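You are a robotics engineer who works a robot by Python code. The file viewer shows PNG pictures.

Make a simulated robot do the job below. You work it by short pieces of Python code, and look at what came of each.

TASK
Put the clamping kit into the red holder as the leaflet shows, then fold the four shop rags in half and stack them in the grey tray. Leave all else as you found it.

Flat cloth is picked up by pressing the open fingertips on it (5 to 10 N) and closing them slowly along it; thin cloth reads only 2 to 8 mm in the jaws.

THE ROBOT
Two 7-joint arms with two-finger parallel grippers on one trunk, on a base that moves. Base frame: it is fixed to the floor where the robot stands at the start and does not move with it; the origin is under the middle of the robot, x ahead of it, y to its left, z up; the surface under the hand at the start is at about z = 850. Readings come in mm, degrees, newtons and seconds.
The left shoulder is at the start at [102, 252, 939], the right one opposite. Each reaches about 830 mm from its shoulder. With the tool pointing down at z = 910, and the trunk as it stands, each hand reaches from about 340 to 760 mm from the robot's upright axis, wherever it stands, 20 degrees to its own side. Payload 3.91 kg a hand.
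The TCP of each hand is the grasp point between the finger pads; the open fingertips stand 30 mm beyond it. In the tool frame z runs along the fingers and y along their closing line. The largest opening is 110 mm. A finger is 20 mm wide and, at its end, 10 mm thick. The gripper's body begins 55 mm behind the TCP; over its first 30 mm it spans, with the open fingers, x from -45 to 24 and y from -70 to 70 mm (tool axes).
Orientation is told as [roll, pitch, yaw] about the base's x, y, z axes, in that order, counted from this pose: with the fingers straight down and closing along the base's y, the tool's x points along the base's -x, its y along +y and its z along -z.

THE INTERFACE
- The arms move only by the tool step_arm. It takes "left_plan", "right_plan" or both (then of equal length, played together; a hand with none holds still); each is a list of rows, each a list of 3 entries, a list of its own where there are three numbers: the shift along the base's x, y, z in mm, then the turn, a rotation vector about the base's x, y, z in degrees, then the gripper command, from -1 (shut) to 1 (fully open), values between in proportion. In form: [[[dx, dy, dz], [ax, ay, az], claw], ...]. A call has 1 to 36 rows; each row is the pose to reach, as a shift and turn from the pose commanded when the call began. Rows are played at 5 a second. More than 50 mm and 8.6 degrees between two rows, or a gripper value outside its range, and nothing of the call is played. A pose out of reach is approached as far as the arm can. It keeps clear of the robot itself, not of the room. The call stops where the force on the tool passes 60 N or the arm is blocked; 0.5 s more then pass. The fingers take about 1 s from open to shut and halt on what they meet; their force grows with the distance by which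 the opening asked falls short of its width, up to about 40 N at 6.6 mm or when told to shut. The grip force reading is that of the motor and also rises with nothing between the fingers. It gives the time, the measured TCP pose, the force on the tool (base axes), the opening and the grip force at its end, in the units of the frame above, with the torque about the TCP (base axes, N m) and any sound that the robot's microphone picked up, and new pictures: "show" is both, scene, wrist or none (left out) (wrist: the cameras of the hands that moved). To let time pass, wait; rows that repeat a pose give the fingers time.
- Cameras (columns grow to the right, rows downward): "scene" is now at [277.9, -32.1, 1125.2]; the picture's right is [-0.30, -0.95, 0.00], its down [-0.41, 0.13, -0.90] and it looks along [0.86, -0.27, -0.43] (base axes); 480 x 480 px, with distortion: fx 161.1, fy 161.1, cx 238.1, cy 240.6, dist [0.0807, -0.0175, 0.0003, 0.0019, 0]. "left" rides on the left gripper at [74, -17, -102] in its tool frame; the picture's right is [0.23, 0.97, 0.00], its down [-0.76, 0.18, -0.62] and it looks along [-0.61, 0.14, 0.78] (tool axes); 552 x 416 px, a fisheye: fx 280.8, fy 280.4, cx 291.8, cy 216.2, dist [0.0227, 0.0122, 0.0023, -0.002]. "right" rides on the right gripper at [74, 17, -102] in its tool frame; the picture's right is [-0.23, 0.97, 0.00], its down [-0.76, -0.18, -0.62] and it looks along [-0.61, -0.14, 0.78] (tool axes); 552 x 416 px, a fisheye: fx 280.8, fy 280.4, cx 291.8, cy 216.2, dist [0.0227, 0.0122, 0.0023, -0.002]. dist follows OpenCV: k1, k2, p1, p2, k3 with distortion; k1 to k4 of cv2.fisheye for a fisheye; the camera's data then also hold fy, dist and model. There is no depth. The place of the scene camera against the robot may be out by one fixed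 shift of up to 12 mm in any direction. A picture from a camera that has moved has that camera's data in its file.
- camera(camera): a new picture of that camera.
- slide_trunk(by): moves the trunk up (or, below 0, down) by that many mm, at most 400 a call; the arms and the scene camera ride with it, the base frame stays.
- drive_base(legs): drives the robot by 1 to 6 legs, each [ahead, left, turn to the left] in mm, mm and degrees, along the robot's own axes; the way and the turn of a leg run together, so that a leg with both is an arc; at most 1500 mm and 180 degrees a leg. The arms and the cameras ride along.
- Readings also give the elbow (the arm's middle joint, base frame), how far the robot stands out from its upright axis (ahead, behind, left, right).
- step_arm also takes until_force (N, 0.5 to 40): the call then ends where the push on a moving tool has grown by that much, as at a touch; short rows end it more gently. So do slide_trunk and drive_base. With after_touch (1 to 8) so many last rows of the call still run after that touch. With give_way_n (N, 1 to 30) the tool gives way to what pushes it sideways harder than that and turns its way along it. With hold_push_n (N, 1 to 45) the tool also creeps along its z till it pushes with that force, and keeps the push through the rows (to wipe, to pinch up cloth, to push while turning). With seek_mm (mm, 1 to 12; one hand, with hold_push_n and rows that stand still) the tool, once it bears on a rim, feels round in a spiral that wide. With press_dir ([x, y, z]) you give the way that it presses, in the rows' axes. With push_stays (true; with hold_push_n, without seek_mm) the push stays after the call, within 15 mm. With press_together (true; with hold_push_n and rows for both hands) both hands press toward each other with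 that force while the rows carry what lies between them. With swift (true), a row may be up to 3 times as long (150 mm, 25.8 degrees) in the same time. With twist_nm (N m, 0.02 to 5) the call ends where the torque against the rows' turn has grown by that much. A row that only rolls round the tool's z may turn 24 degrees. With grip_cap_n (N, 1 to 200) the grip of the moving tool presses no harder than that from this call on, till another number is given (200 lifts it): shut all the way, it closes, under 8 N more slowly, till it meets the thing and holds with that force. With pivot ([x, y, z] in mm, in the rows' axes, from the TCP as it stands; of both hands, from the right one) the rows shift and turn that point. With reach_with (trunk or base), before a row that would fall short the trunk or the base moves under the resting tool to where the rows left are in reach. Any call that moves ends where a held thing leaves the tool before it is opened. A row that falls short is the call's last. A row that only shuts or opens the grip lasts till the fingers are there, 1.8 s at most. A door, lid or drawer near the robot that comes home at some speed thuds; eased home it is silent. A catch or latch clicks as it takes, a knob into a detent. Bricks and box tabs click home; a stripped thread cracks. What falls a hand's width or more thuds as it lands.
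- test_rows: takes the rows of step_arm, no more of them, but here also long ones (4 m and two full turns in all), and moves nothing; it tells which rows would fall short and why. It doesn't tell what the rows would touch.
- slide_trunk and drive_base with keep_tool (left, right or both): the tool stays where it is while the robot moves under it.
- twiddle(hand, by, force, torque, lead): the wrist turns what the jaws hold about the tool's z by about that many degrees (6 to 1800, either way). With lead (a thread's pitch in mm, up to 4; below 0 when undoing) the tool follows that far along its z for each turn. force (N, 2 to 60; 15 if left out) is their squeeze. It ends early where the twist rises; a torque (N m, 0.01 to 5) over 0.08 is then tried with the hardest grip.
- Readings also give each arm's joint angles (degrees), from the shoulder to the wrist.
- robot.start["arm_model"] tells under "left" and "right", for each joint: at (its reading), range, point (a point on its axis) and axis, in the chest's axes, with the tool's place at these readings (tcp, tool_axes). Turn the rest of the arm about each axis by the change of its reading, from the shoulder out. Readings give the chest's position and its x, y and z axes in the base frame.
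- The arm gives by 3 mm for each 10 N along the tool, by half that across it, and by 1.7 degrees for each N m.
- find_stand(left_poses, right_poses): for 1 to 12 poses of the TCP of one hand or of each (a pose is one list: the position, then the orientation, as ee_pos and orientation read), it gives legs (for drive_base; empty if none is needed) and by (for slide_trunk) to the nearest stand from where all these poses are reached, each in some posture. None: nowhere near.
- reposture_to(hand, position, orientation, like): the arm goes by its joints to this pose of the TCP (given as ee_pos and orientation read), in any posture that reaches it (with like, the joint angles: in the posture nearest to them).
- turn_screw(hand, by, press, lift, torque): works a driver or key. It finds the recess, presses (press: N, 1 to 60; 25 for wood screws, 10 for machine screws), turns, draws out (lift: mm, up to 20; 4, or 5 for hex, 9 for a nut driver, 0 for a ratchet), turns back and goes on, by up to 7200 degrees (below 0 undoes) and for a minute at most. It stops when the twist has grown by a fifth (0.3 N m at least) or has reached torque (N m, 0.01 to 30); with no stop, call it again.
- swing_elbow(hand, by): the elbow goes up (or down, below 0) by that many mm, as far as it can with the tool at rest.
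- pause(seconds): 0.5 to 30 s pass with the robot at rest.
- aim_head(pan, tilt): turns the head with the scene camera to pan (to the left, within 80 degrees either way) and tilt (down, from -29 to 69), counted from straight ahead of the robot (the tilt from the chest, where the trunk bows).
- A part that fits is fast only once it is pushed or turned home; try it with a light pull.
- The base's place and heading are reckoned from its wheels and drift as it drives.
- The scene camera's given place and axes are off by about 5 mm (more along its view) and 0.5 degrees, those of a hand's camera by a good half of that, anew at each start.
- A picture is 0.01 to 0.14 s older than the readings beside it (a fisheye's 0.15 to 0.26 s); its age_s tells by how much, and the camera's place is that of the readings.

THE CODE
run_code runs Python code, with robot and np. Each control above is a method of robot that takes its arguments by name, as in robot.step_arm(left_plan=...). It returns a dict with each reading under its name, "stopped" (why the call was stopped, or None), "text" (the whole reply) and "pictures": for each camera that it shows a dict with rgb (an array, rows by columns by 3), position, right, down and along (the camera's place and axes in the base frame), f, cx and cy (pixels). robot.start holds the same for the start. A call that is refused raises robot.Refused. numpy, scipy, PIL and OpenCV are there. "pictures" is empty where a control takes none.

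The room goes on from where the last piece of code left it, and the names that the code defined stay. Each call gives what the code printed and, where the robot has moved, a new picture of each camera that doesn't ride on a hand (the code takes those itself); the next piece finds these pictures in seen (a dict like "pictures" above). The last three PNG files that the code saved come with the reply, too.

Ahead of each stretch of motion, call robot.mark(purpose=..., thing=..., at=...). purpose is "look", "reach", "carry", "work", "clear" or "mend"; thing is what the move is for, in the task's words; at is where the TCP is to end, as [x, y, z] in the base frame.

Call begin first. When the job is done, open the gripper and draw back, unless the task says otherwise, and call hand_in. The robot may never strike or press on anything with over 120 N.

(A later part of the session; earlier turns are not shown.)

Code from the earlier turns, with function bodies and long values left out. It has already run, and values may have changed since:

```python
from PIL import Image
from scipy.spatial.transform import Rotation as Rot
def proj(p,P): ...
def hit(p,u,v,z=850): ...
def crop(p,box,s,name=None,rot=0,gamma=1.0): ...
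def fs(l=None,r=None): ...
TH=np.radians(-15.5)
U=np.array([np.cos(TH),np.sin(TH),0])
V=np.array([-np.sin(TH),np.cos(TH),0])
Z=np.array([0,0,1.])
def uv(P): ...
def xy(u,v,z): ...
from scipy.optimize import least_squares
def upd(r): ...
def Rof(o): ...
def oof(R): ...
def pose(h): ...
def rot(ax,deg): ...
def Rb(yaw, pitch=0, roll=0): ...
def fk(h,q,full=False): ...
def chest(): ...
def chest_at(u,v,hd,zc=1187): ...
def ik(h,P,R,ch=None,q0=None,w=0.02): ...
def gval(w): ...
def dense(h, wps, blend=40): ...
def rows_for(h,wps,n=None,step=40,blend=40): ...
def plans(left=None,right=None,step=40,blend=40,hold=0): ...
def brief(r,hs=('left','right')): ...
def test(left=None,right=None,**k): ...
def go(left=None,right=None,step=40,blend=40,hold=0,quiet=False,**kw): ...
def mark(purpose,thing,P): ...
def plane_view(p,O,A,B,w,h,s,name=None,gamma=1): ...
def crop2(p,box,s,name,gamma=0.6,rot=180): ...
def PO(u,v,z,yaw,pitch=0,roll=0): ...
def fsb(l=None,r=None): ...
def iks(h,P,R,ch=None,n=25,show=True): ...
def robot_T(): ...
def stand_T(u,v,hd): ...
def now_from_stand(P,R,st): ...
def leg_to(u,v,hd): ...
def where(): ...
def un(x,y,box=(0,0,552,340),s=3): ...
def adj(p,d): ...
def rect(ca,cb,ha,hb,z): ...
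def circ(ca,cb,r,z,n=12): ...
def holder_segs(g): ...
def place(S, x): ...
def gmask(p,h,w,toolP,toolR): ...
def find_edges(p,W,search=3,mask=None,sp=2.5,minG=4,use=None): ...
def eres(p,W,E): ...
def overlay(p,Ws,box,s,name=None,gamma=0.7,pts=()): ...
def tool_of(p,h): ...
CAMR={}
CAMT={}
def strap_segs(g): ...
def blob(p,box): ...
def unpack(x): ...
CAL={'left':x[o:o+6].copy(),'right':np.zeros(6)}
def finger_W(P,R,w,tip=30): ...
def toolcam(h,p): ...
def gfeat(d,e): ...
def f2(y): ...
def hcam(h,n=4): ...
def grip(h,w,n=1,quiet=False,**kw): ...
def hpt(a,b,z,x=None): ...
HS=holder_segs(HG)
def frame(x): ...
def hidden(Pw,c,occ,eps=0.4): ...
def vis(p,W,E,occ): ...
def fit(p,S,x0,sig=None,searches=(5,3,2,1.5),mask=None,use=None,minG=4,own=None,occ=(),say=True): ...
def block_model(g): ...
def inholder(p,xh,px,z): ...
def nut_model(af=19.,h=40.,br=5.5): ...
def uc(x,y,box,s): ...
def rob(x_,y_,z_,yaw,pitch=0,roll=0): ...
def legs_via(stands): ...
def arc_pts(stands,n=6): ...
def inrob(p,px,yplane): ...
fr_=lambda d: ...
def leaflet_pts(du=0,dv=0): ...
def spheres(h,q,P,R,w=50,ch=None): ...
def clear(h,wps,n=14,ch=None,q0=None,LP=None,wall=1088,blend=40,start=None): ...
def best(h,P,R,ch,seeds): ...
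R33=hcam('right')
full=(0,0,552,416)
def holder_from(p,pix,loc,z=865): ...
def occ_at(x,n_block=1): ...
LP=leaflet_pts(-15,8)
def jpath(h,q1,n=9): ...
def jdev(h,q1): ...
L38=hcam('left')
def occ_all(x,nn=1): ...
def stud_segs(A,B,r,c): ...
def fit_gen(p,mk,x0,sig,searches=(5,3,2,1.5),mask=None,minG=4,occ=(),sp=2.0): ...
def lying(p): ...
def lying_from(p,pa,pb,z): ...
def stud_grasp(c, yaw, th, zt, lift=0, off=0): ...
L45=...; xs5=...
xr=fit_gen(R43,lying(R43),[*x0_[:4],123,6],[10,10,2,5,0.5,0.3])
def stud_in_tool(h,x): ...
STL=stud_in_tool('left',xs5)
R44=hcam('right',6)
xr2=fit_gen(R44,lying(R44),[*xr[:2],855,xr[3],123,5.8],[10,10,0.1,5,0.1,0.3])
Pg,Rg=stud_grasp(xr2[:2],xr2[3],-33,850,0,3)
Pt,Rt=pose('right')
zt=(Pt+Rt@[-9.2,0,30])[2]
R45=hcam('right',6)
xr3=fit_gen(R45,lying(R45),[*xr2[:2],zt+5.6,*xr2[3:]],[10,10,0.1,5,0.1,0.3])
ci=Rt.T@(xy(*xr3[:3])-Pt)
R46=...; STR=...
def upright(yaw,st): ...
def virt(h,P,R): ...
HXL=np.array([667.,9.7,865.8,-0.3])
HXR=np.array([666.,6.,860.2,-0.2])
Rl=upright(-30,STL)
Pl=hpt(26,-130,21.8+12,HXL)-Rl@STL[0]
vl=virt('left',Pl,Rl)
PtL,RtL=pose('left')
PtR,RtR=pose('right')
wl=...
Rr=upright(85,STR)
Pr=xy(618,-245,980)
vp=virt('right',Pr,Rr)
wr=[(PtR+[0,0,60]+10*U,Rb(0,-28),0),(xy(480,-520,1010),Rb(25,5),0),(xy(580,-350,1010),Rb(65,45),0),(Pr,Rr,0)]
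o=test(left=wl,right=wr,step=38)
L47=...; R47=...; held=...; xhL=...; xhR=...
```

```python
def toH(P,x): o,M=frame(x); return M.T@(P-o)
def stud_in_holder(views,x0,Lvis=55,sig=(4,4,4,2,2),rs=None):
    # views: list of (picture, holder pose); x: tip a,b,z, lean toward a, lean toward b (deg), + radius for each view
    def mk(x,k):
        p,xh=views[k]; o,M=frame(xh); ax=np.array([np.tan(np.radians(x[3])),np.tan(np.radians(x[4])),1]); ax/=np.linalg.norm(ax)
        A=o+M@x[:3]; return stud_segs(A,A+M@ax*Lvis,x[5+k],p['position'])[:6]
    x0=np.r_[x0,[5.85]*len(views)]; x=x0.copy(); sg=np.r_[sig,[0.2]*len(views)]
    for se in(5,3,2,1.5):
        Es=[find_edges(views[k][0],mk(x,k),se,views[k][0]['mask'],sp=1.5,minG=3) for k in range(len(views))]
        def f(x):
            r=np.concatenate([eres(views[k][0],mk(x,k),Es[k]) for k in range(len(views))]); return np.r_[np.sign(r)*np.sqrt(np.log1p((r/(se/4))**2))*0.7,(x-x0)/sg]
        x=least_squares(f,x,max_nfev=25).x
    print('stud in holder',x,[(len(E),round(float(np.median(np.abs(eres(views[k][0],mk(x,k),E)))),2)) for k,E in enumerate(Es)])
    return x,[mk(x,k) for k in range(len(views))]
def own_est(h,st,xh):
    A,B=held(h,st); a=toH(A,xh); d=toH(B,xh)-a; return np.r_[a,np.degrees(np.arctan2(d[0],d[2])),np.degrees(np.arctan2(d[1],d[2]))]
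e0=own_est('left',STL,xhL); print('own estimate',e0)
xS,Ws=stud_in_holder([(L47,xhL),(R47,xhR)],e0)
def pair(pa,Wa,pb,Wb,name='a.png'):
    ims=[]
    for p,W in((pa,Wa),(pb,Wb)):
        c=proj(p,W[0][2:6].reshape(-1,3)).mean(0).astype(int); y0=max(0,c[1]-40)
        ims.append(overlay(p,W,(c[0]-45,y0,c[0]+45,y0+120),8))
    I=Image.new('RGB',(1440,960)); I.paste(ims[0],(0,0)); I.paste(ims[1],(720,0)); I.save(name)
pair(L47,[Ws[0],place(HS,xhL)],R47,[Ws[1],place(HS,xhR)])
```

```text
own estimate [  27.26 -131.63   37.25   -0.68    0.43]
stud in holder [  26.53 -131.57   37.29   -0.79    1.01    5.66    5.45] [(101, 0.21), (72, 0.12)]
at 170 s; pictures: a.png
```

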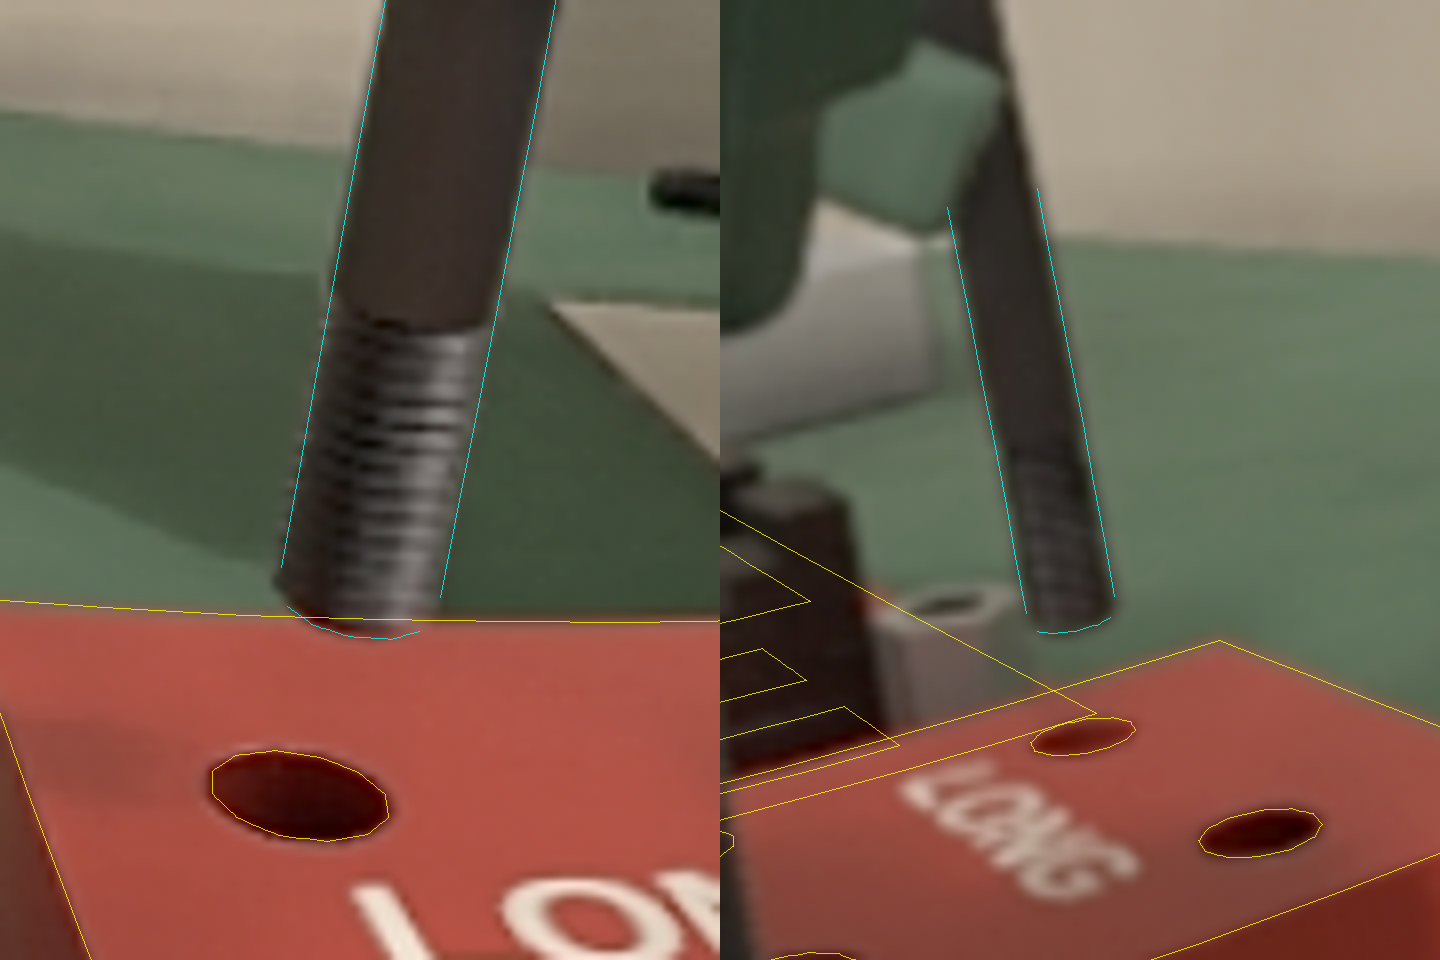

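```python
def align(h,st,xh,xS,hole,ztip,lean=True):
    Pt,Rt=pose(h); o,M=frame(xh); A=Pt+Rt@st[0]
    Rc=np.eye(3)
    if lean:
        ax=M@np.array([np.tan(np.radians(xS[3])),np.tan(np.radians(xS[4])),1]); ax/=np.linalg.norm(ax); k=np.cross(ax,M[:,2]); Rc=Rot.from_rotvec(k).as_matrix()
    Mz=rot(Z,np.degrees(TH)+xh[3]); d=Mz@np.array([hole[0]-xS[0],hole[1]-xS[1],ztip-xS[2]])
    return A+d+Rc@(Pt-A),Rc@Rt
def two_view(h,st,xhs,extra=()):
    ps={k:hcam(k,8) for k in('left','right')}; out={}
    for k in ps: out[k]=fit(ps[k],HS,xhs[k],occ=occ_all(xhs[k],2)+[(b,[*uv(hpt(*c,xhs[k])),0]) for b,c in extra],searches=(4,3,2,1.5),sig=[5,5,4,2,.7,.7])
    e0=own_est(h,st,out[h]); print('own',e0)
    return ps,out,e0
Pn,Rn=align('left',STL,xhL,xS,(26,-130),25.5)
go(left=[(Pn+[0,0,5],Rn,0),(Pn,Rn,0)],step=5,blend=2,hold=3)
ps,xhs,e0=two_view('left',STL,dict(left=xhL,right=xhR))
xS,Ws=stud_in_holder([(ps[k],xhs[k]) for k in ps],e0)
pair(ps['left'],[Ws[0],place(HS,xhs['left'])],ps['right'],[Ws[1],place(HS,xhs['right'])])
```

```text
t 172.0 stopped: None
  left uvz [ 671.53 -108.18  963.1 ] ori [1.3, -55.6, -46.6] F [ 2.04  2.75 -1.9 ] w 10.7 gf 39.8 q [84.5, 21.4, -79.2, 113.3, 17.9, -70.1, 61.2] elb [ 491.11  272.24 1029.9 ]
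  > left joints allow a turn about the tool's z of: [320.0, -160.0]
  fit [664.57  11.18 864.01   0.15   0.52   0.74] n 289 inl 246 med 0.16
  fit [665.12   4.96 857.82   0.15  -0.33   0.65] n 189 inl 164 med 0.11
own [  26.72 -129.87   24.76    0.14   -0.55]
stud in holder [  25.99 -129.58   25.44    0.14   -0.31    5.63    5.56] [(106, 0.19), (70, 0.1)]
at 172 s; pictures: scene, a.png
```

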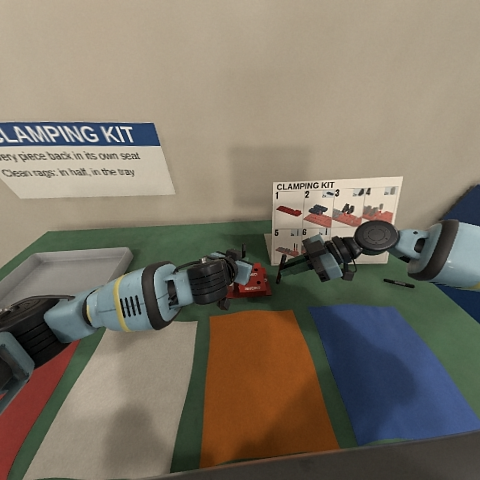

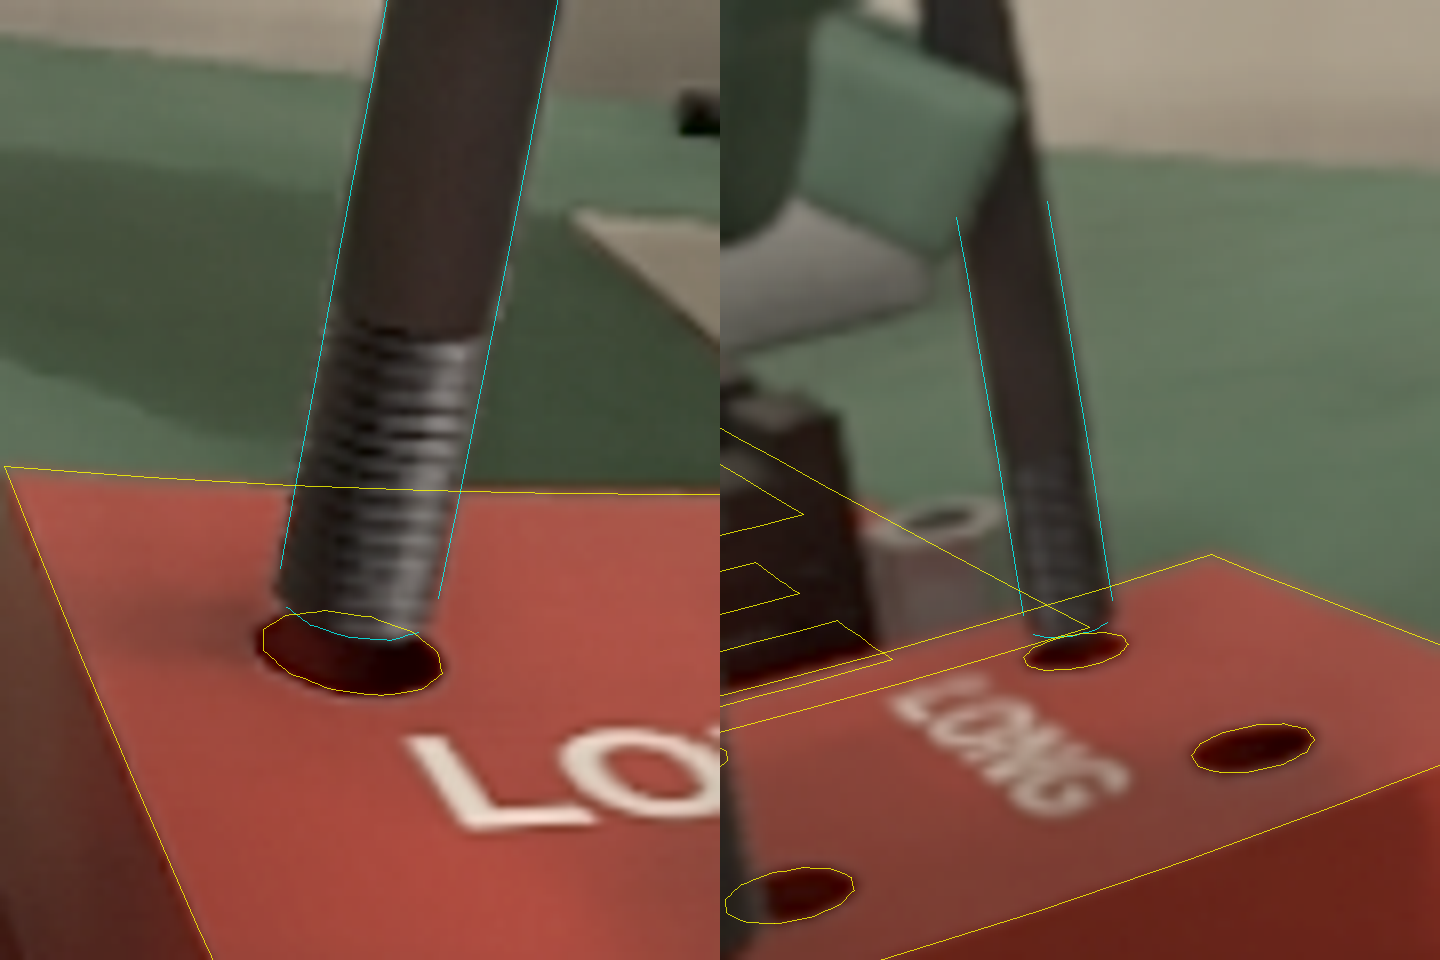

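```python
Pt,Rt=pose('left'); d=-0.15*V
r=go(left=[(Pt+d+[0,0,-2],Rt,0),(Pt+d+[0,0,-40],Rt,0)],step=4,blend=1,until_force=4)
Pt2,_=pose('left'); print('sank',Pt[2]-Pt2[2],'tip below block top',21.8-(xS[2]-(Pt[2]-Pt2[2])))
pl,pr=hcam('left'),hcam('right'); AL,BL=held('left',STL)
A=overlay(pl,[stud_segs(AL,BL,6,pl['position'])],(180,0,420,260),3);B=crop(pr,(120,0,360,260),3,rot=180,gamma=0.7)
I=Image.new('RGB',(1440,780)); I.paste(A,(0,0)); I.paste(B,(720,0)); I.save('a.png')
```

```text
t 174.8 stopped: stopped in row 12 (left hand): the force on the tool changed by as much as was asked; the commanded pose now lies on the row's line, as far along as the tool got
  left uvz [ 672.19 -108.3   932.5 ] ori [1.3, -55.7, -46.5] F [ 2.22  2.48 -0.8 ] w 10.7 gf 40.4 q [81.7, 21.5, -81.1, 111.1, 14.1, -66.9, 62.3] elb [ 484.05  272.26 1015.9 ]
  > left joints allow a turn about the tool's z of: [310.0, -160.0]
  > stopped in row 12 (left hand): the force on the tool changed by as much as was asked; the commanded pose now lies on the row's line, as far along as the tool got
sank 30.600000000000023 tip below block top 26.96062590798757
at 175 s; pictures: scene, a.png
```

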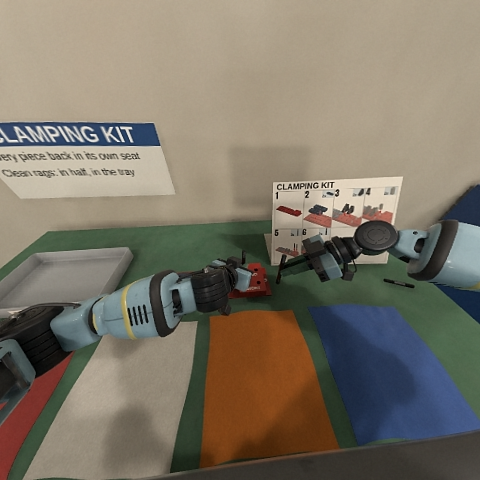

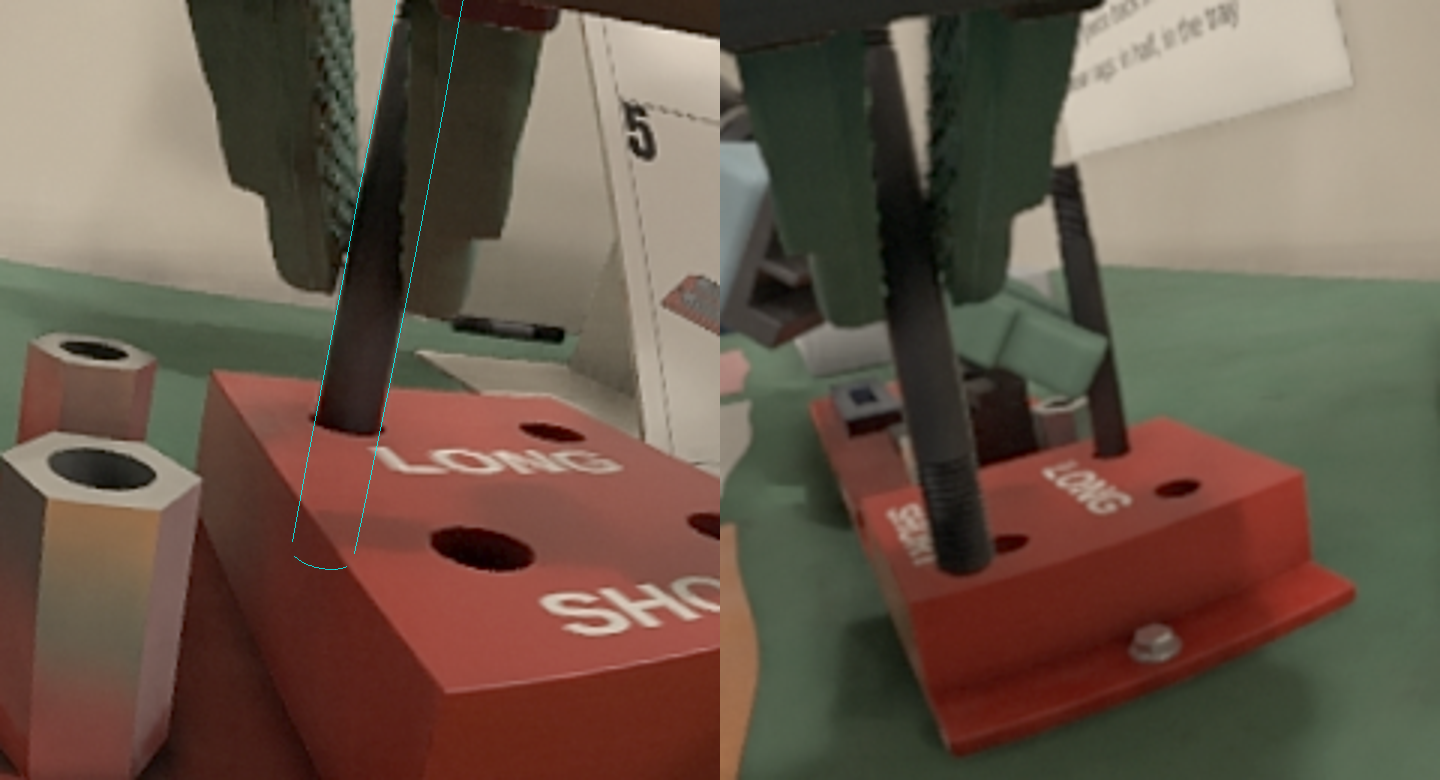

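```python
Pt,Rt=pose('left'); f=rot(Z,np.degrees(TH)-30)[:,0]
mark('clear','first long stud',Pt-f*105+[0,0,30])
grip('left',28,quiet=True)
go(left=[(Pt-f*35+[0,0,6],Rt,28),(Pt-f*105+[0,0,32],Rt,70)],step=30,blend=20,quiet=True)
xhR=xhs['right']; xhL=xhs['left']
Rr=upright(58,STR); Pr=hpt(26,-175,21.8+9,xhR)-Rr@STR[0]
wr=[(Pr+[0,0,14]-15*V-10*U,Rr,0),(Pr,Rr,0)]
clear('right',wr+[(Pr-[0,0,38],Rr,0)],n=4,LP=LP); o=test(right=wr)
mark('carry','second long stud',Pr-[0,0,38])
go(right=wr,step=25,blend=12,hold=3)
LONGB=[((-6,-6,0),(6,6,125))]; SHORTB=[((-6,-6,0),(6,6,75))]; EX=[(LONGB,(26,-130,-7))]
ps,xhs,e0=two_view('right',STR,dict(left=xhL,right=xhR),EX)
xS,Ws=stud_in_holder([(ps[k],xhs[k]) for k in ps],e0)
pair(ps['left'],[Ws[0],place(HS,xhs['left'])],ps['right'],[Ws[1],place(HS,xhs['right'])])
```

```text
[ 617. -245.  980.] err 0 leaf 120 hand10 wall 406 tab 95 elb [ 380. -611. 1128.] [ 95.  63. -85. 111. 127. -43. -61.]
[ 641. -227.  980.] err 0 leaf 108 hand4 wall 397 tab 95 elb [ 391. -606. 1136.] [100.  62. -91. 114. 112. -30. -40.]
[ 665. -208.  980.] err 0 leaf 92 hand4 wall 388 tab 95 elb [ 405. -594. 1123.] [ 97.  58. -88. 117.  79. -27.  -2.]
[ 678. -190.  928.] err 0 leaf 70 hand4 wall 377 tab 43 elb [ 419. -573. 1090.] [ 89.  53. -87. 111.  67. -24.   5.]
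every row is in reach
t 179.8 stopped: None
  right uvz [ 678.25 -190.78  966.2 ] ori [0.6, -56.7, 42.1] F [ 0.86 -0.49 -4.5 ] w 10.7 gf 40.1 q [105.7, 53.4, -100.7, 113.8, 70.1, -20.6, 11.4] elb [ 430.67 -576.68 1144.9 ]
  > right joints allow a turn about the tool's z of: [170.0, -330.0]
  fit [664.53  12.26 862.27   0.29   0.68   0.78] n 315 inl 292 med 0.17
  fit [665.27   6.09 857.66  -0.09  -0.39   0.71] n 220 inl 199 med 0.13
own [  25.98 -176.46   30.99   -0.48   -0.3 ]
stud in holder [  24.26 -178.09   31.03    0.34    0.45    5.45    5.58] [(50, 0.23), (115, 0.22)]
at 180 s; pictures: scene, a.png
```

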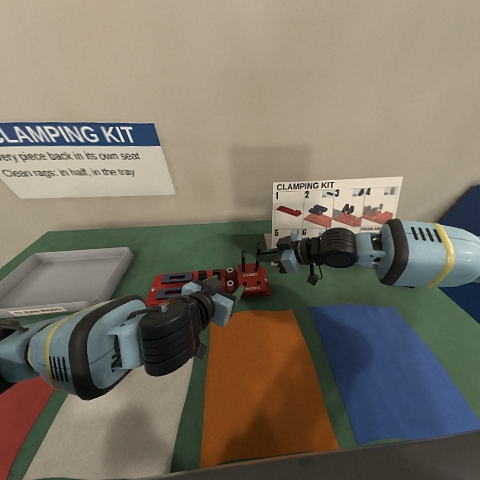

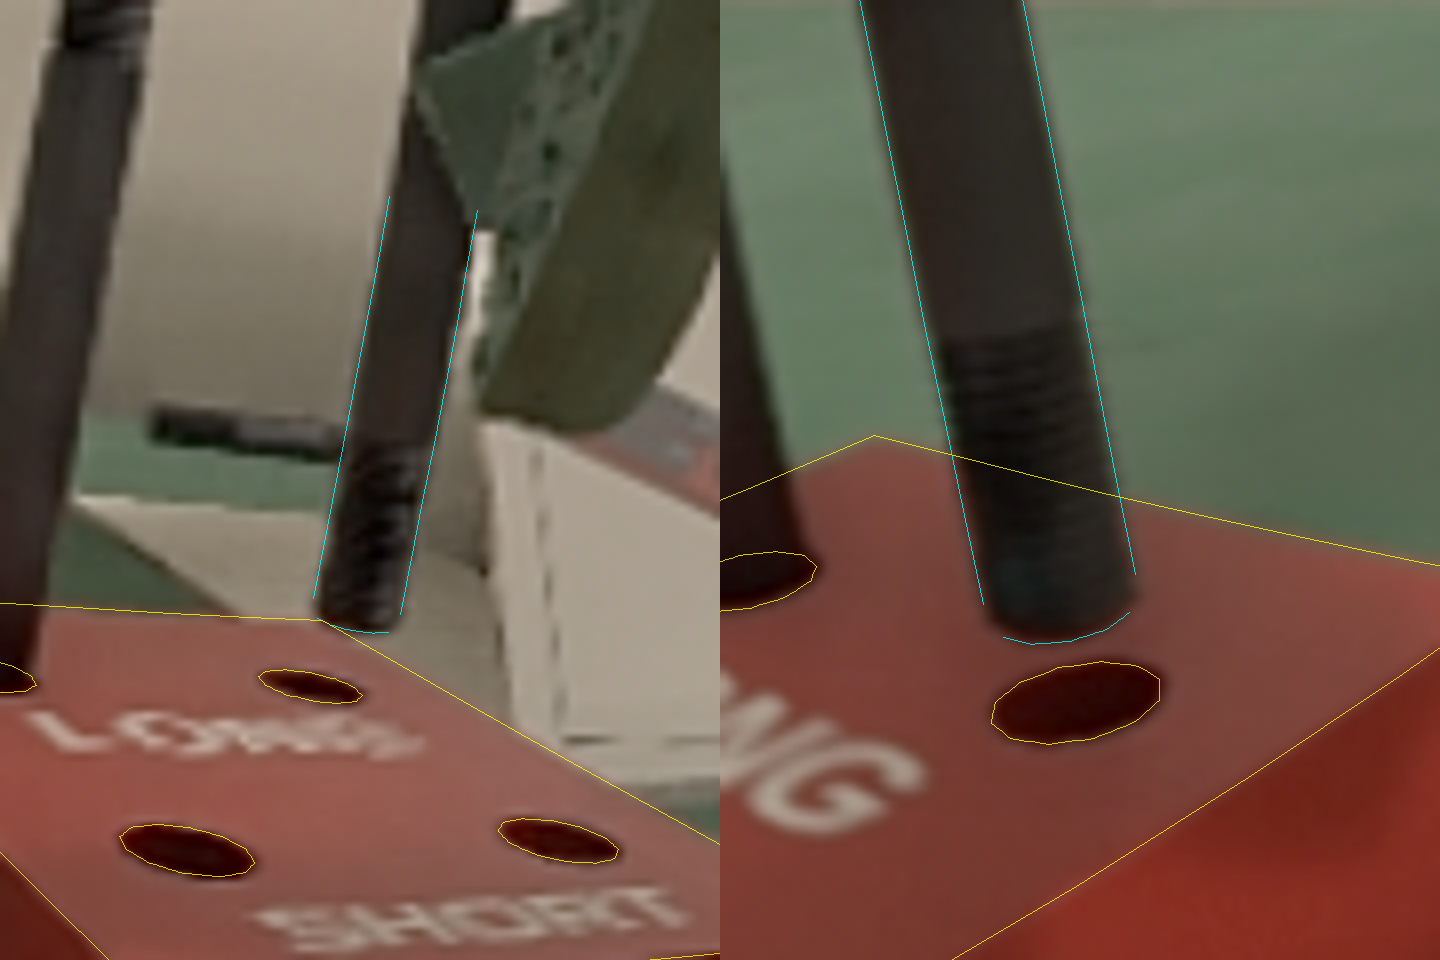

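```python
def stud_step2(h,st,xhs,xS,hole,EX,Lvis=55,depth=40):
    off=xS[:3]-own_est(h,st,xhs[h])[:3]
    Pn,Rn=align(h,st,xhs[h],xS,hole,25.2,lean=max(abs(xS[3]),abs(xS[4]))>0.7)
    go(**{h:[(Pn+[0,0,3],Rn,0),(Pn,Rn,0)]},step=5,blend=2,hold=3,quiet=True)
    ps,xhs,e0=two_view(h,st,xhs,EX); e0[:3]+=off
    xS,Ws=stud_in_holder([(ps[k],xhs[k]) for k in ps],e0,Lvis=Lvis)
    pair(ps['left'],[Ws[0],place(HS,xhs['left'])],ps['right'],[Ws[1],place(HS,xhs['right'])])
    err=np.array(hole)-xS[:2]
    if np.linalg.norm(err)<1.0:
        Pt,Rt=pose(h); d=rot(Z,np.degrees(TH)+xhs[h][3])@np.r_[err,0]
        r=go(**{h:[(Pt+d+[0,0,-1.5],Rt,0),(Pt+d+[0,0,-depth],Rt,0)]},step=4,blend=0.5,until_force=4)
        Pt2,_=pose(h); print('sank',Pt[2]-Pt2[2],'tip below block top',21.8-(xS[2]-(Pt[2]-Pt2[2])))
    return xhs,xS
xhs,xS=stud_step2('right',STR,xhs,xS,(26,-175),EX)
pl,pr=hcam('left'),hcam('right')
A=crop(pl,(160,0,400,260),3,rot=180,gamma=0.7);B=crop(pr,(160,0,400,260),3,rot=180,gamma=0.7)
I=Image.new('RGB',(1440,780)); I.paste(A,(0,0)); I.paste(B,(720,0)); I.save('b.png')
```

```text
fit [664.69  12.07 862.08   0.26   0.66   0.77] n 321 inl 306 med 0.17
  fit [665.41   6.23 857.86  -0.17  -0.29   0.59] n 248 inl 193 med 0.19
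own [  28.63 -173.39   25.29   -0.37   -0.2 ]
stud in holder [  26.74 -175.19   25.68    0.41    0.54    5.51    5.59] [(70, 0.18), (114, 0.23)]
t 184.1 stopped: stopped in row 12 (right hand): the force on the tool changed by as much as was asked; the commanded pose now lies on the row's line, as far along as the tool got
  right uvz [ 679.96 -187.2   929.7 ] ori [0.6, -56.8, 42.2] F [ 1.22 -0.28 -3.4 ] w 10.7 gf 40.4 q [100.3, 51.7, -100.1, 110.9, 64.8, -18.1, 12.5] elb [ 434.04 -569.73 1123.1 ]
  > right joints allow a turn about the tool's z of: [220.0, -330.0]
  > stopped in row 12 (right hand): the force on the tool changed by as much as was asked; the commanded pose now lies on the row's line, as far along as the tool got
sank 30.699999999999932 tip below block top 26.822165702569478
at 184 s; pictures: scene, a.png, b.png
```

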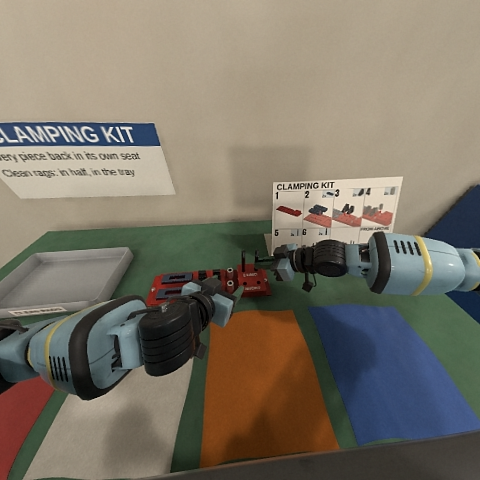

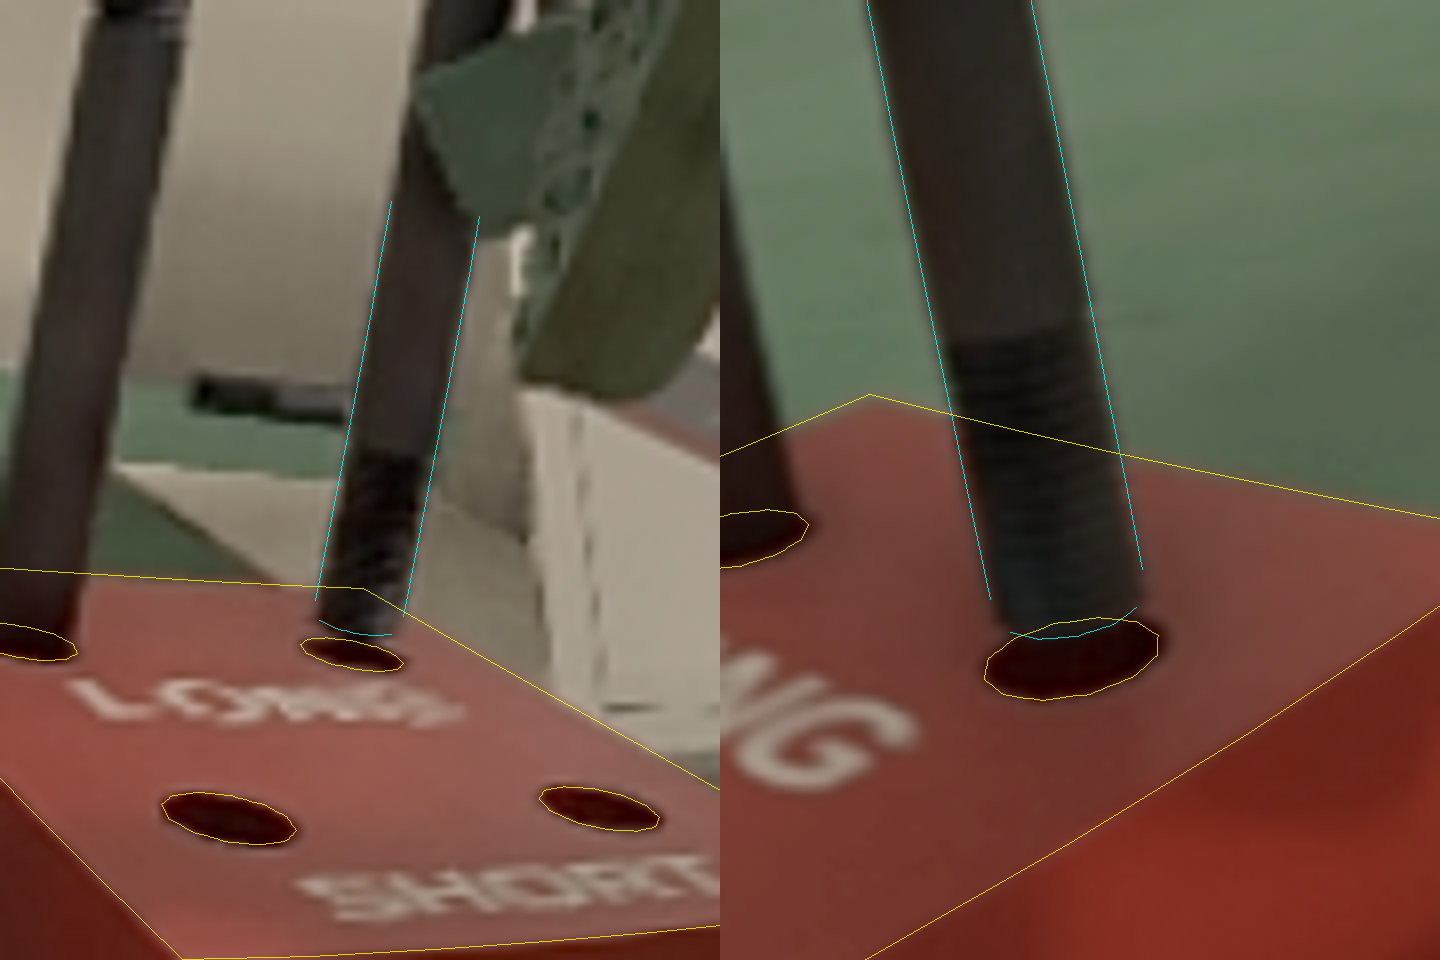

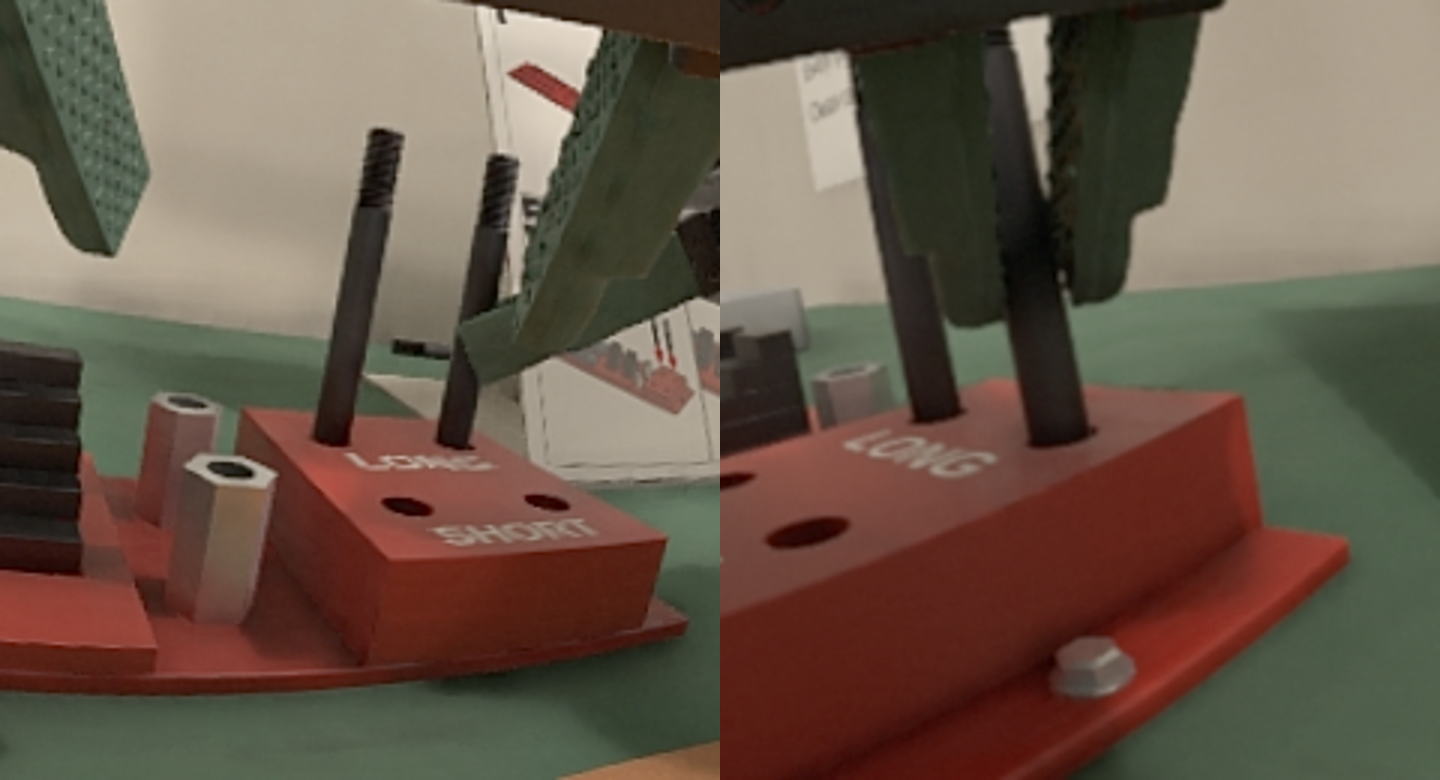

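```python
x0_=lying_from(R33,un(878,514,full,2),un(783,505,full,2),855); xq=fit_gen(R33,lying(R33),x0_,[10,10,0.1,5,5,0.3])
Pt,Rt=pose('right'); f=rot(Z,np.degrees(TH)+58)[:,0]
mark('clear','second long stud',Pt-f*60+[0,0,20])
grip('right',28,quiet=True)
Pg,Rg=stud_grasp(xq[:2],xq[3],-33,850,0,17)
wr=[(Pt-f*40+[0,0,8],Rt,28),(xy(610,-340,990),Rb(62,35),30),(xy(615,-520,980),Rb(xq[3],-22),32),(Pg-Rg@[0,0,55],Rg,32)]
clear('right',wr+[(Pg,Rg,32)],n=10,LP=LP); o=test(right=wr)
if 'every row' in o['text']:
    mark('reach','first short stud',Pg)
    go(right=wr,step=40,blend=30,hold=3)
    R48=hcam('right',6); xq2=fit_gen(R48,lying(R48),xq,[10,10,0.1,5,2,0.3],searches=(10,6,3,2))
    overlay(R48,[lying(R48)(xq2)],(100,0,500,300),3,'a.png')
```

```text
fit [ 619.33 -625.09  855.     66.93   72.76    5.78] n 50 ends [4, 4] inl 47 med 0.21
[ 680. -187.  930.] err 0 leaf 66 hand5 wall 369 tab 45 elb [ 434. -569. 1123.] [ 100.   52. -100.  111.   65.  -18.   13.]
[ 648. -248.  949.] err 0 leaf 74 hand4 wall 401 tab 76 elb [ 386. -610. 1147.] [ 105.   63. -101.  118.   81.  -24.   -4.]
[ 623. -309.  976.] err 0 leaf 106 hand4 wall 421 tab 130 elb [ 347. -633. 1169.] [111.  71. -99. 121.  94. -42. -16.]
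[ 611. -359.  989.] err 0 leaf 120 hand4 wall 425 tab 168 elb [ 332. -639. 1180.] [116.  74. -98. 119.  98. -58. -20.]
[ 612. -398.  987.] err 0 leaf 117 hand4 wall 416 tab 175 elb [ 342. -635. 1187.] [119.  72. -99. 115.  96. -71. -21.]
[ 613. -437.  985.] err 0 leaf 114 hand4 wall 407 tab 174 elb [ 355. -629. 1193.] [ 121.   70. -101.  111.   93.  -82.  -24.]
[ 614. -476.  982.] err 0 leaf 111 hand4 wall 398 tab 169 elb [ 368. -622. 1198.] [ 123.   67. -104.  106.   89.  -92.  -26.]
[ 617. -516.  977.] err 0 leaf 105 hand4 wall 386 tab 157 elb [ 382. -613. 1200.] [ 123.   64. -108.  102.   83.  -99.  -30.]
[ 636. -560.  938.] err 0 leaf 60 hand10 wall 359 tab 110 elb [ 406. -598. 1189.] [ 119.   59. -113.   91.   76.  -98.  -34.]
[ 630. -599.  880.] err 0 leaf 32 hand10 wall 362 tab 51 elb [ 406. -598. 1167.] [ 113.   59. -116.   85.   72.  -91.  -37.]
every row is in reach
t 188.8 stopped: None
  right uvz [ 642.35 -571.73  925.9 ] ori [-0.2, 33.0, 51.5] F [-0.44  1.95  1.3 ] w 30.7 gf 0.1 q [121.5, 56.5, -119.2, 87.7, 76.4, -95.3, -35.0] elb [ 416.85 -590.06 1194.1 ]
  > right joints allow a turn about the tool's z of: [210.0, -130.0]
  fit [ 622.88 -625.    855.     67.02   73.9     5.61] n 98 ends [4, 4] inl 81 med 0.24
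at 189 s; pictures: scene, a.png
```

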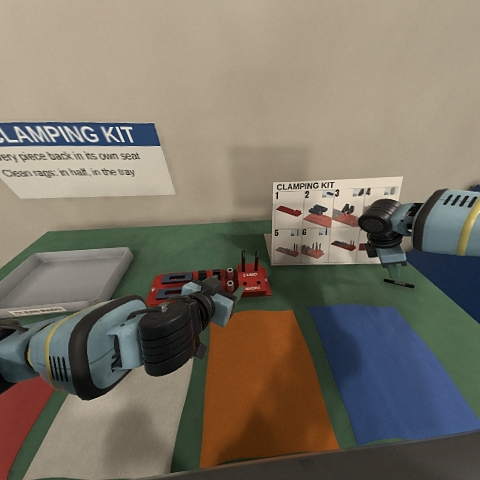

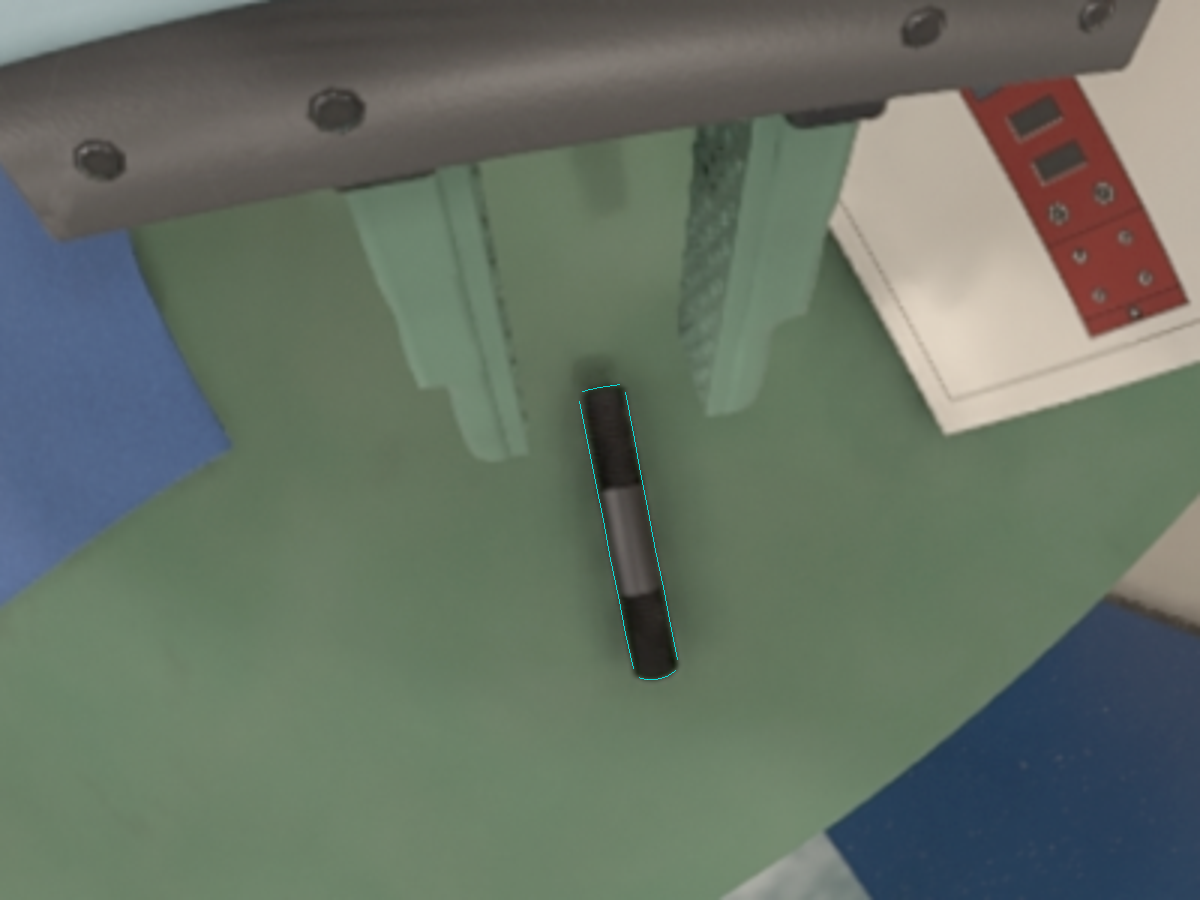

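```python
Pg,Rg=stud_grasp(xq2[:2],xq2[3],-33,850,0,16)
go(right=[(Pg-Rg@[0,0,12],Rg,30)],step=20,quiet=True)
r=go(right=[(Pg+[0,0,4],Rg,30),(Pg-[0,0,8],Rg,30)],step=5,blend=2,until_force=3)
Pt,Rt=pose('right'); zt=(Pt+Rt@[-9.2,0,30])[2]; print('touch: tip z',zt)
R49=hcam('right',6); xq3=fit_gen(R49,lying(R49),[*xq2[:2],zt+7.8,xq2[3],73,5.6],[10,10,0.1,5,0.5,0.3])
ci=Rt.T@(xy(*xq3[:3])-Pt); print('stud centre in tool',ci)
if abs(ci[1])<3 and zt<854:
    r=grip('right',0,n=2)
    R50=hcam('right',6); xq5=fit_gen(R50,lying(R50),xq3,[10,10,0.1,5,0.1,0.1]); STR=stud_in_tool('right',xq5); print(STR)
    Pt,Rt=pose('right'); Rr=upright(55,STR); Pr=hpt(-26,-175,21.8+10,xhs['right'])-Rr@STR[0]
    wr=[(Pt+[0,0,60]-15*U,Rt,0),(xy(595,-450,1000),Rb(62,10),0),(xy(600,-270,1000),Rb(57,50),0),(Pr+[0,0,22],Rr,0),(Pr,Rr,0)]
    o=test(right=wr)
    if 'every row' in o['text'] and r['right_grip_width']>9:
        mark('carry','first short stud',Pr-[0,0,38])
        go(right=wr,step=38,blend=30,hold=3)
        EX=[(LONGB,(26,-130,-7)),(LONGB,(26,-175,-7))]
        ps,xhs,e0=two_view('right',STR,xhs,EX)
        xS,Ws=stud_in_holder([(ps[k],xhs[k]) for k in ps],e0,Lvis=42)
        pair(ps['left'],[Ws[0],place(HS,xhs['left'])],ps['right'],[Ws[1],place(HS,xhs['right'])])
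```

```text
t 191.9 stopped: stopped in row 6 (right hand): the force on the tool changed by as much as was asked; the commanded pose now lies on the row's line, as far along as the tool got
  right uvz [ 633.66 -599.15  878.6 ] ori [-0.3, 33.0, 51.4] F [-0.6  1.8  1.3] w 30.7 gf 0.0 q [117.1, 57.4, -121.8, 84.3, 74.3, -88.3, -36.2] elb [ 412.63 -593.2  1177.  ]
  > right joints allow a turn about the tool's z of: [210.0, -130.0]
  > stopped in row 6 (right hand): the force on the tool changed by as much as was asked; the commanded pose now lies on the row's line, as far along as the tool got
touch: tip z 848.4295487281581
  fit [ 622.95 -624.37  856.24   67.04   73.4     5.52] n 133 ends [6, 6] inl 110 med 0.24
stud centre in tool [10.8   0.14 33.68]
t 192.6 stopped: None
  right uvz [ 633.81 -599.32  878.6 ] ori [0.3, 33.1, 51.8] F [-0.87  1.63  1.3 ] w 10.6 gf 40.2 q [117.0, 57.1, -121.7, 83.9, 74.6, -88.5, -36.7] elb [ 414.03 -591.88 1176.9 ]
  > right joints allow a turn about the tool's z of: [210.0, -130.0]
  fit [ 622.36 -624.4   856.24   67.67   73.41    5.52] n 67 ends [6, 1] inl 65 med 0.21
(array([41.63,  0.37, 53.83]), array([-0.84,  0.01, -0.55]))
every row is in reach
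t 197.3 stopped: None
  right uvz [ 626.73 -187.22  955.1 ] ori [1.0, -57.0, 38.5] F [ 0.86 -0.49 -4.3 ] w 10.6 gf 40.5 q [98.6, 57.4, -97.3, 125.3, 42.7, -26.1, 36.5] elb [ 408.68 -591.29 1125.8 ]
  > right joints allow a turn about the tool's z of: [210.0, -300.0]
  fit [664.71  12.08 861.99   0.23   0.62   0.73] n 303 inl 286 med 0.16
  fit [665.87   5.97 858.08  -0.27  -0.24   0.69] n 223 inl 210 med 0.15
own [ -26.57 -174.51   31.77   -0.74   -0.33]
stud in holder [ -25.7  -174.48   30.78    0.02   -0.13    5.56    5.87] [(55, 0.12), (85, 0.2)]
at 197 s; pictures: scene, a.png
```

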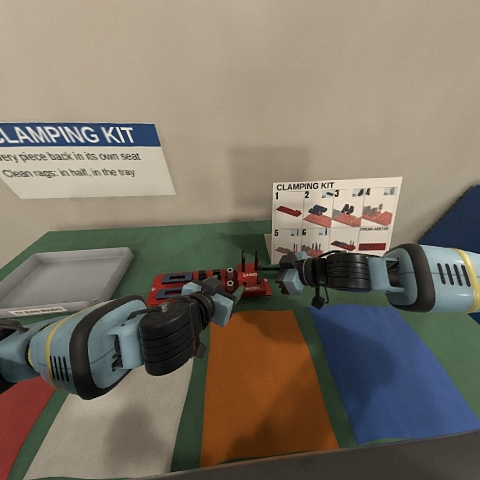

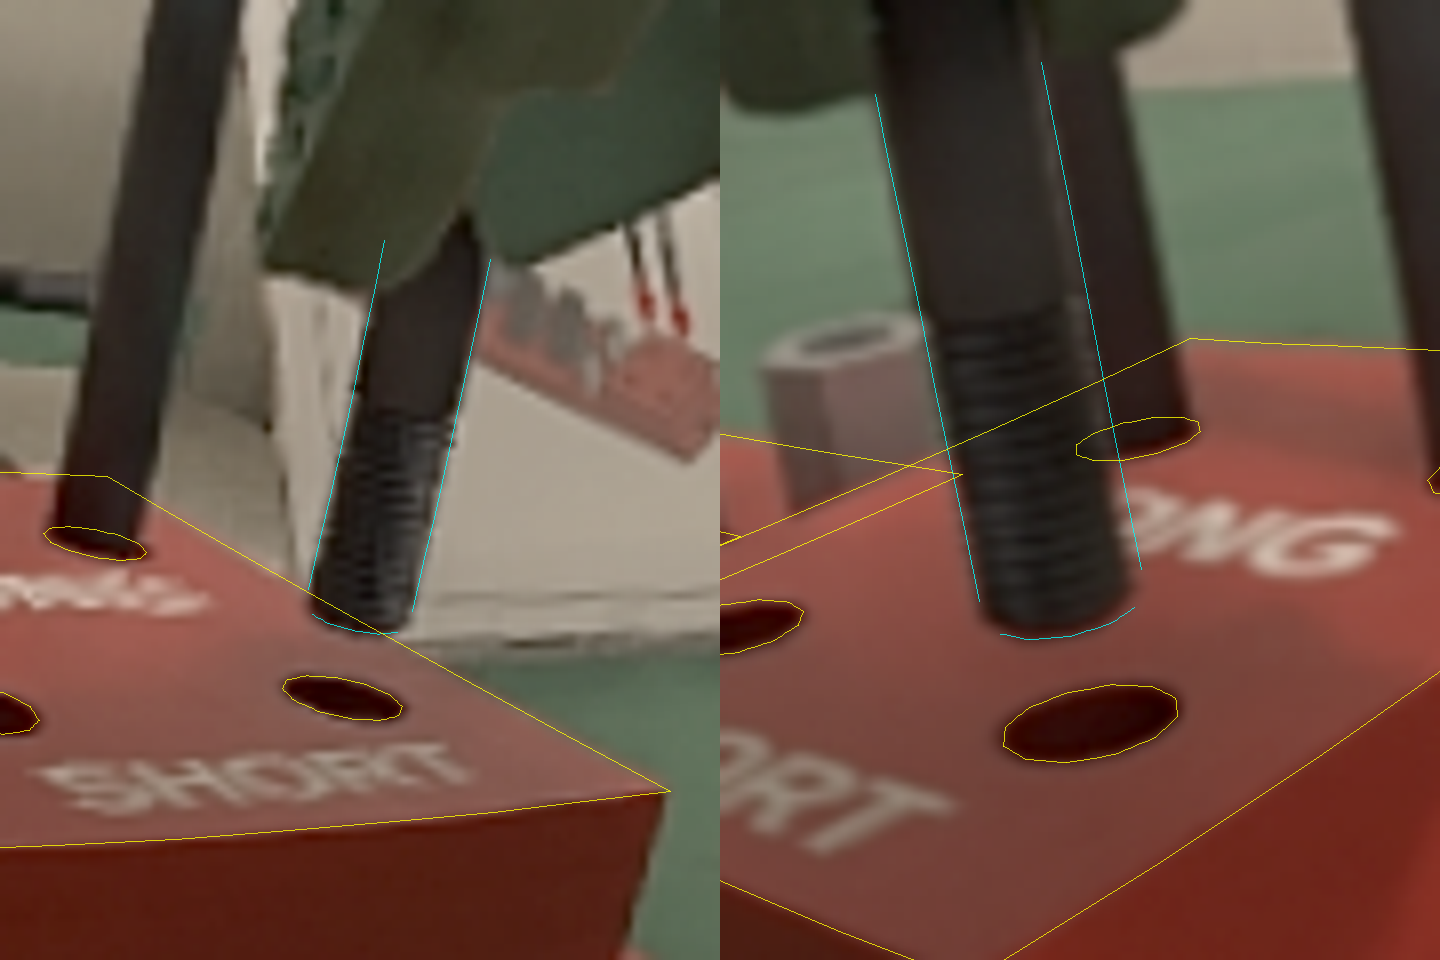

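```python
Pt,Rt=pose('right'); d=-0.15*U-0.6*V
r=go(right=[(Pt+d+[0,0,-3],Rt,0),(Pt+d+[0,0,-43],Rt,0)],step=4,blend=1,until_force=4)
Pt2,_=pose('right'); print('sank',Pt[2]-Pt2[2],'tip below block top',21.8-(xS[2]-(Pt[2]-Pt2[2])))
pl,pr=hcam('left'),hcam('right')
A=crop(pl,(160,0,400,260),3,rot=180,gamma=0.7);B=crop(pr,(160,0,400,260),3,rot=180,gamma=0.7)
I=Image.new('RGB',(1440,780)); I.paste(A,(0,0)); I.paste(B,(720,0)); I.save('b.png')
print('short2',[uv(hit(L38,*un(*q,(60,0,500,300),3),858)) for q in[(232,125),(317,96)]])
print('leaflet',[uv(hit(L38,*un(*q,(60,0,500,300),3),854)) for q in[(271,194),(640,284)]])
```

```text
t 200.3 stopped: stopped in row 13 (right hand): the force on the tool changed by as much as was asked; the commanded pose now lies on the row's line, as far along as the tool got
  right uvz [ 626.94 -187.99  918.7 ] ori [0.9, -57.0, 38.6] F [ 1.15 -0.41 -3.5 ] w 10.6 gf 39.9 q [93.9, 56.3, -97.9, 122.5, 35.7, -23.5, 39.0] elb [ 408.57 -587.17 1106.  ]
  > right joints allow a turn about the tool's z of: [210.0, -300.0]
  > stopped in row 13 (right hand): the force on the tool changed by as much as was asked; the commanded pose now lies on the row's line, as far along as the tool got
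sank 36.39999999999998 tip below block top 27.41669281139337
short2 [array([1008.23, -310.91,  858.  ]), array([ 995.59, -381.17,  858.  ])]
leaflet [array([ 926.02, -248.07,  854.  ]), array([ 733.69, -245.61,  854.  ])]
at 200 s; pictures: scene, b.png
```

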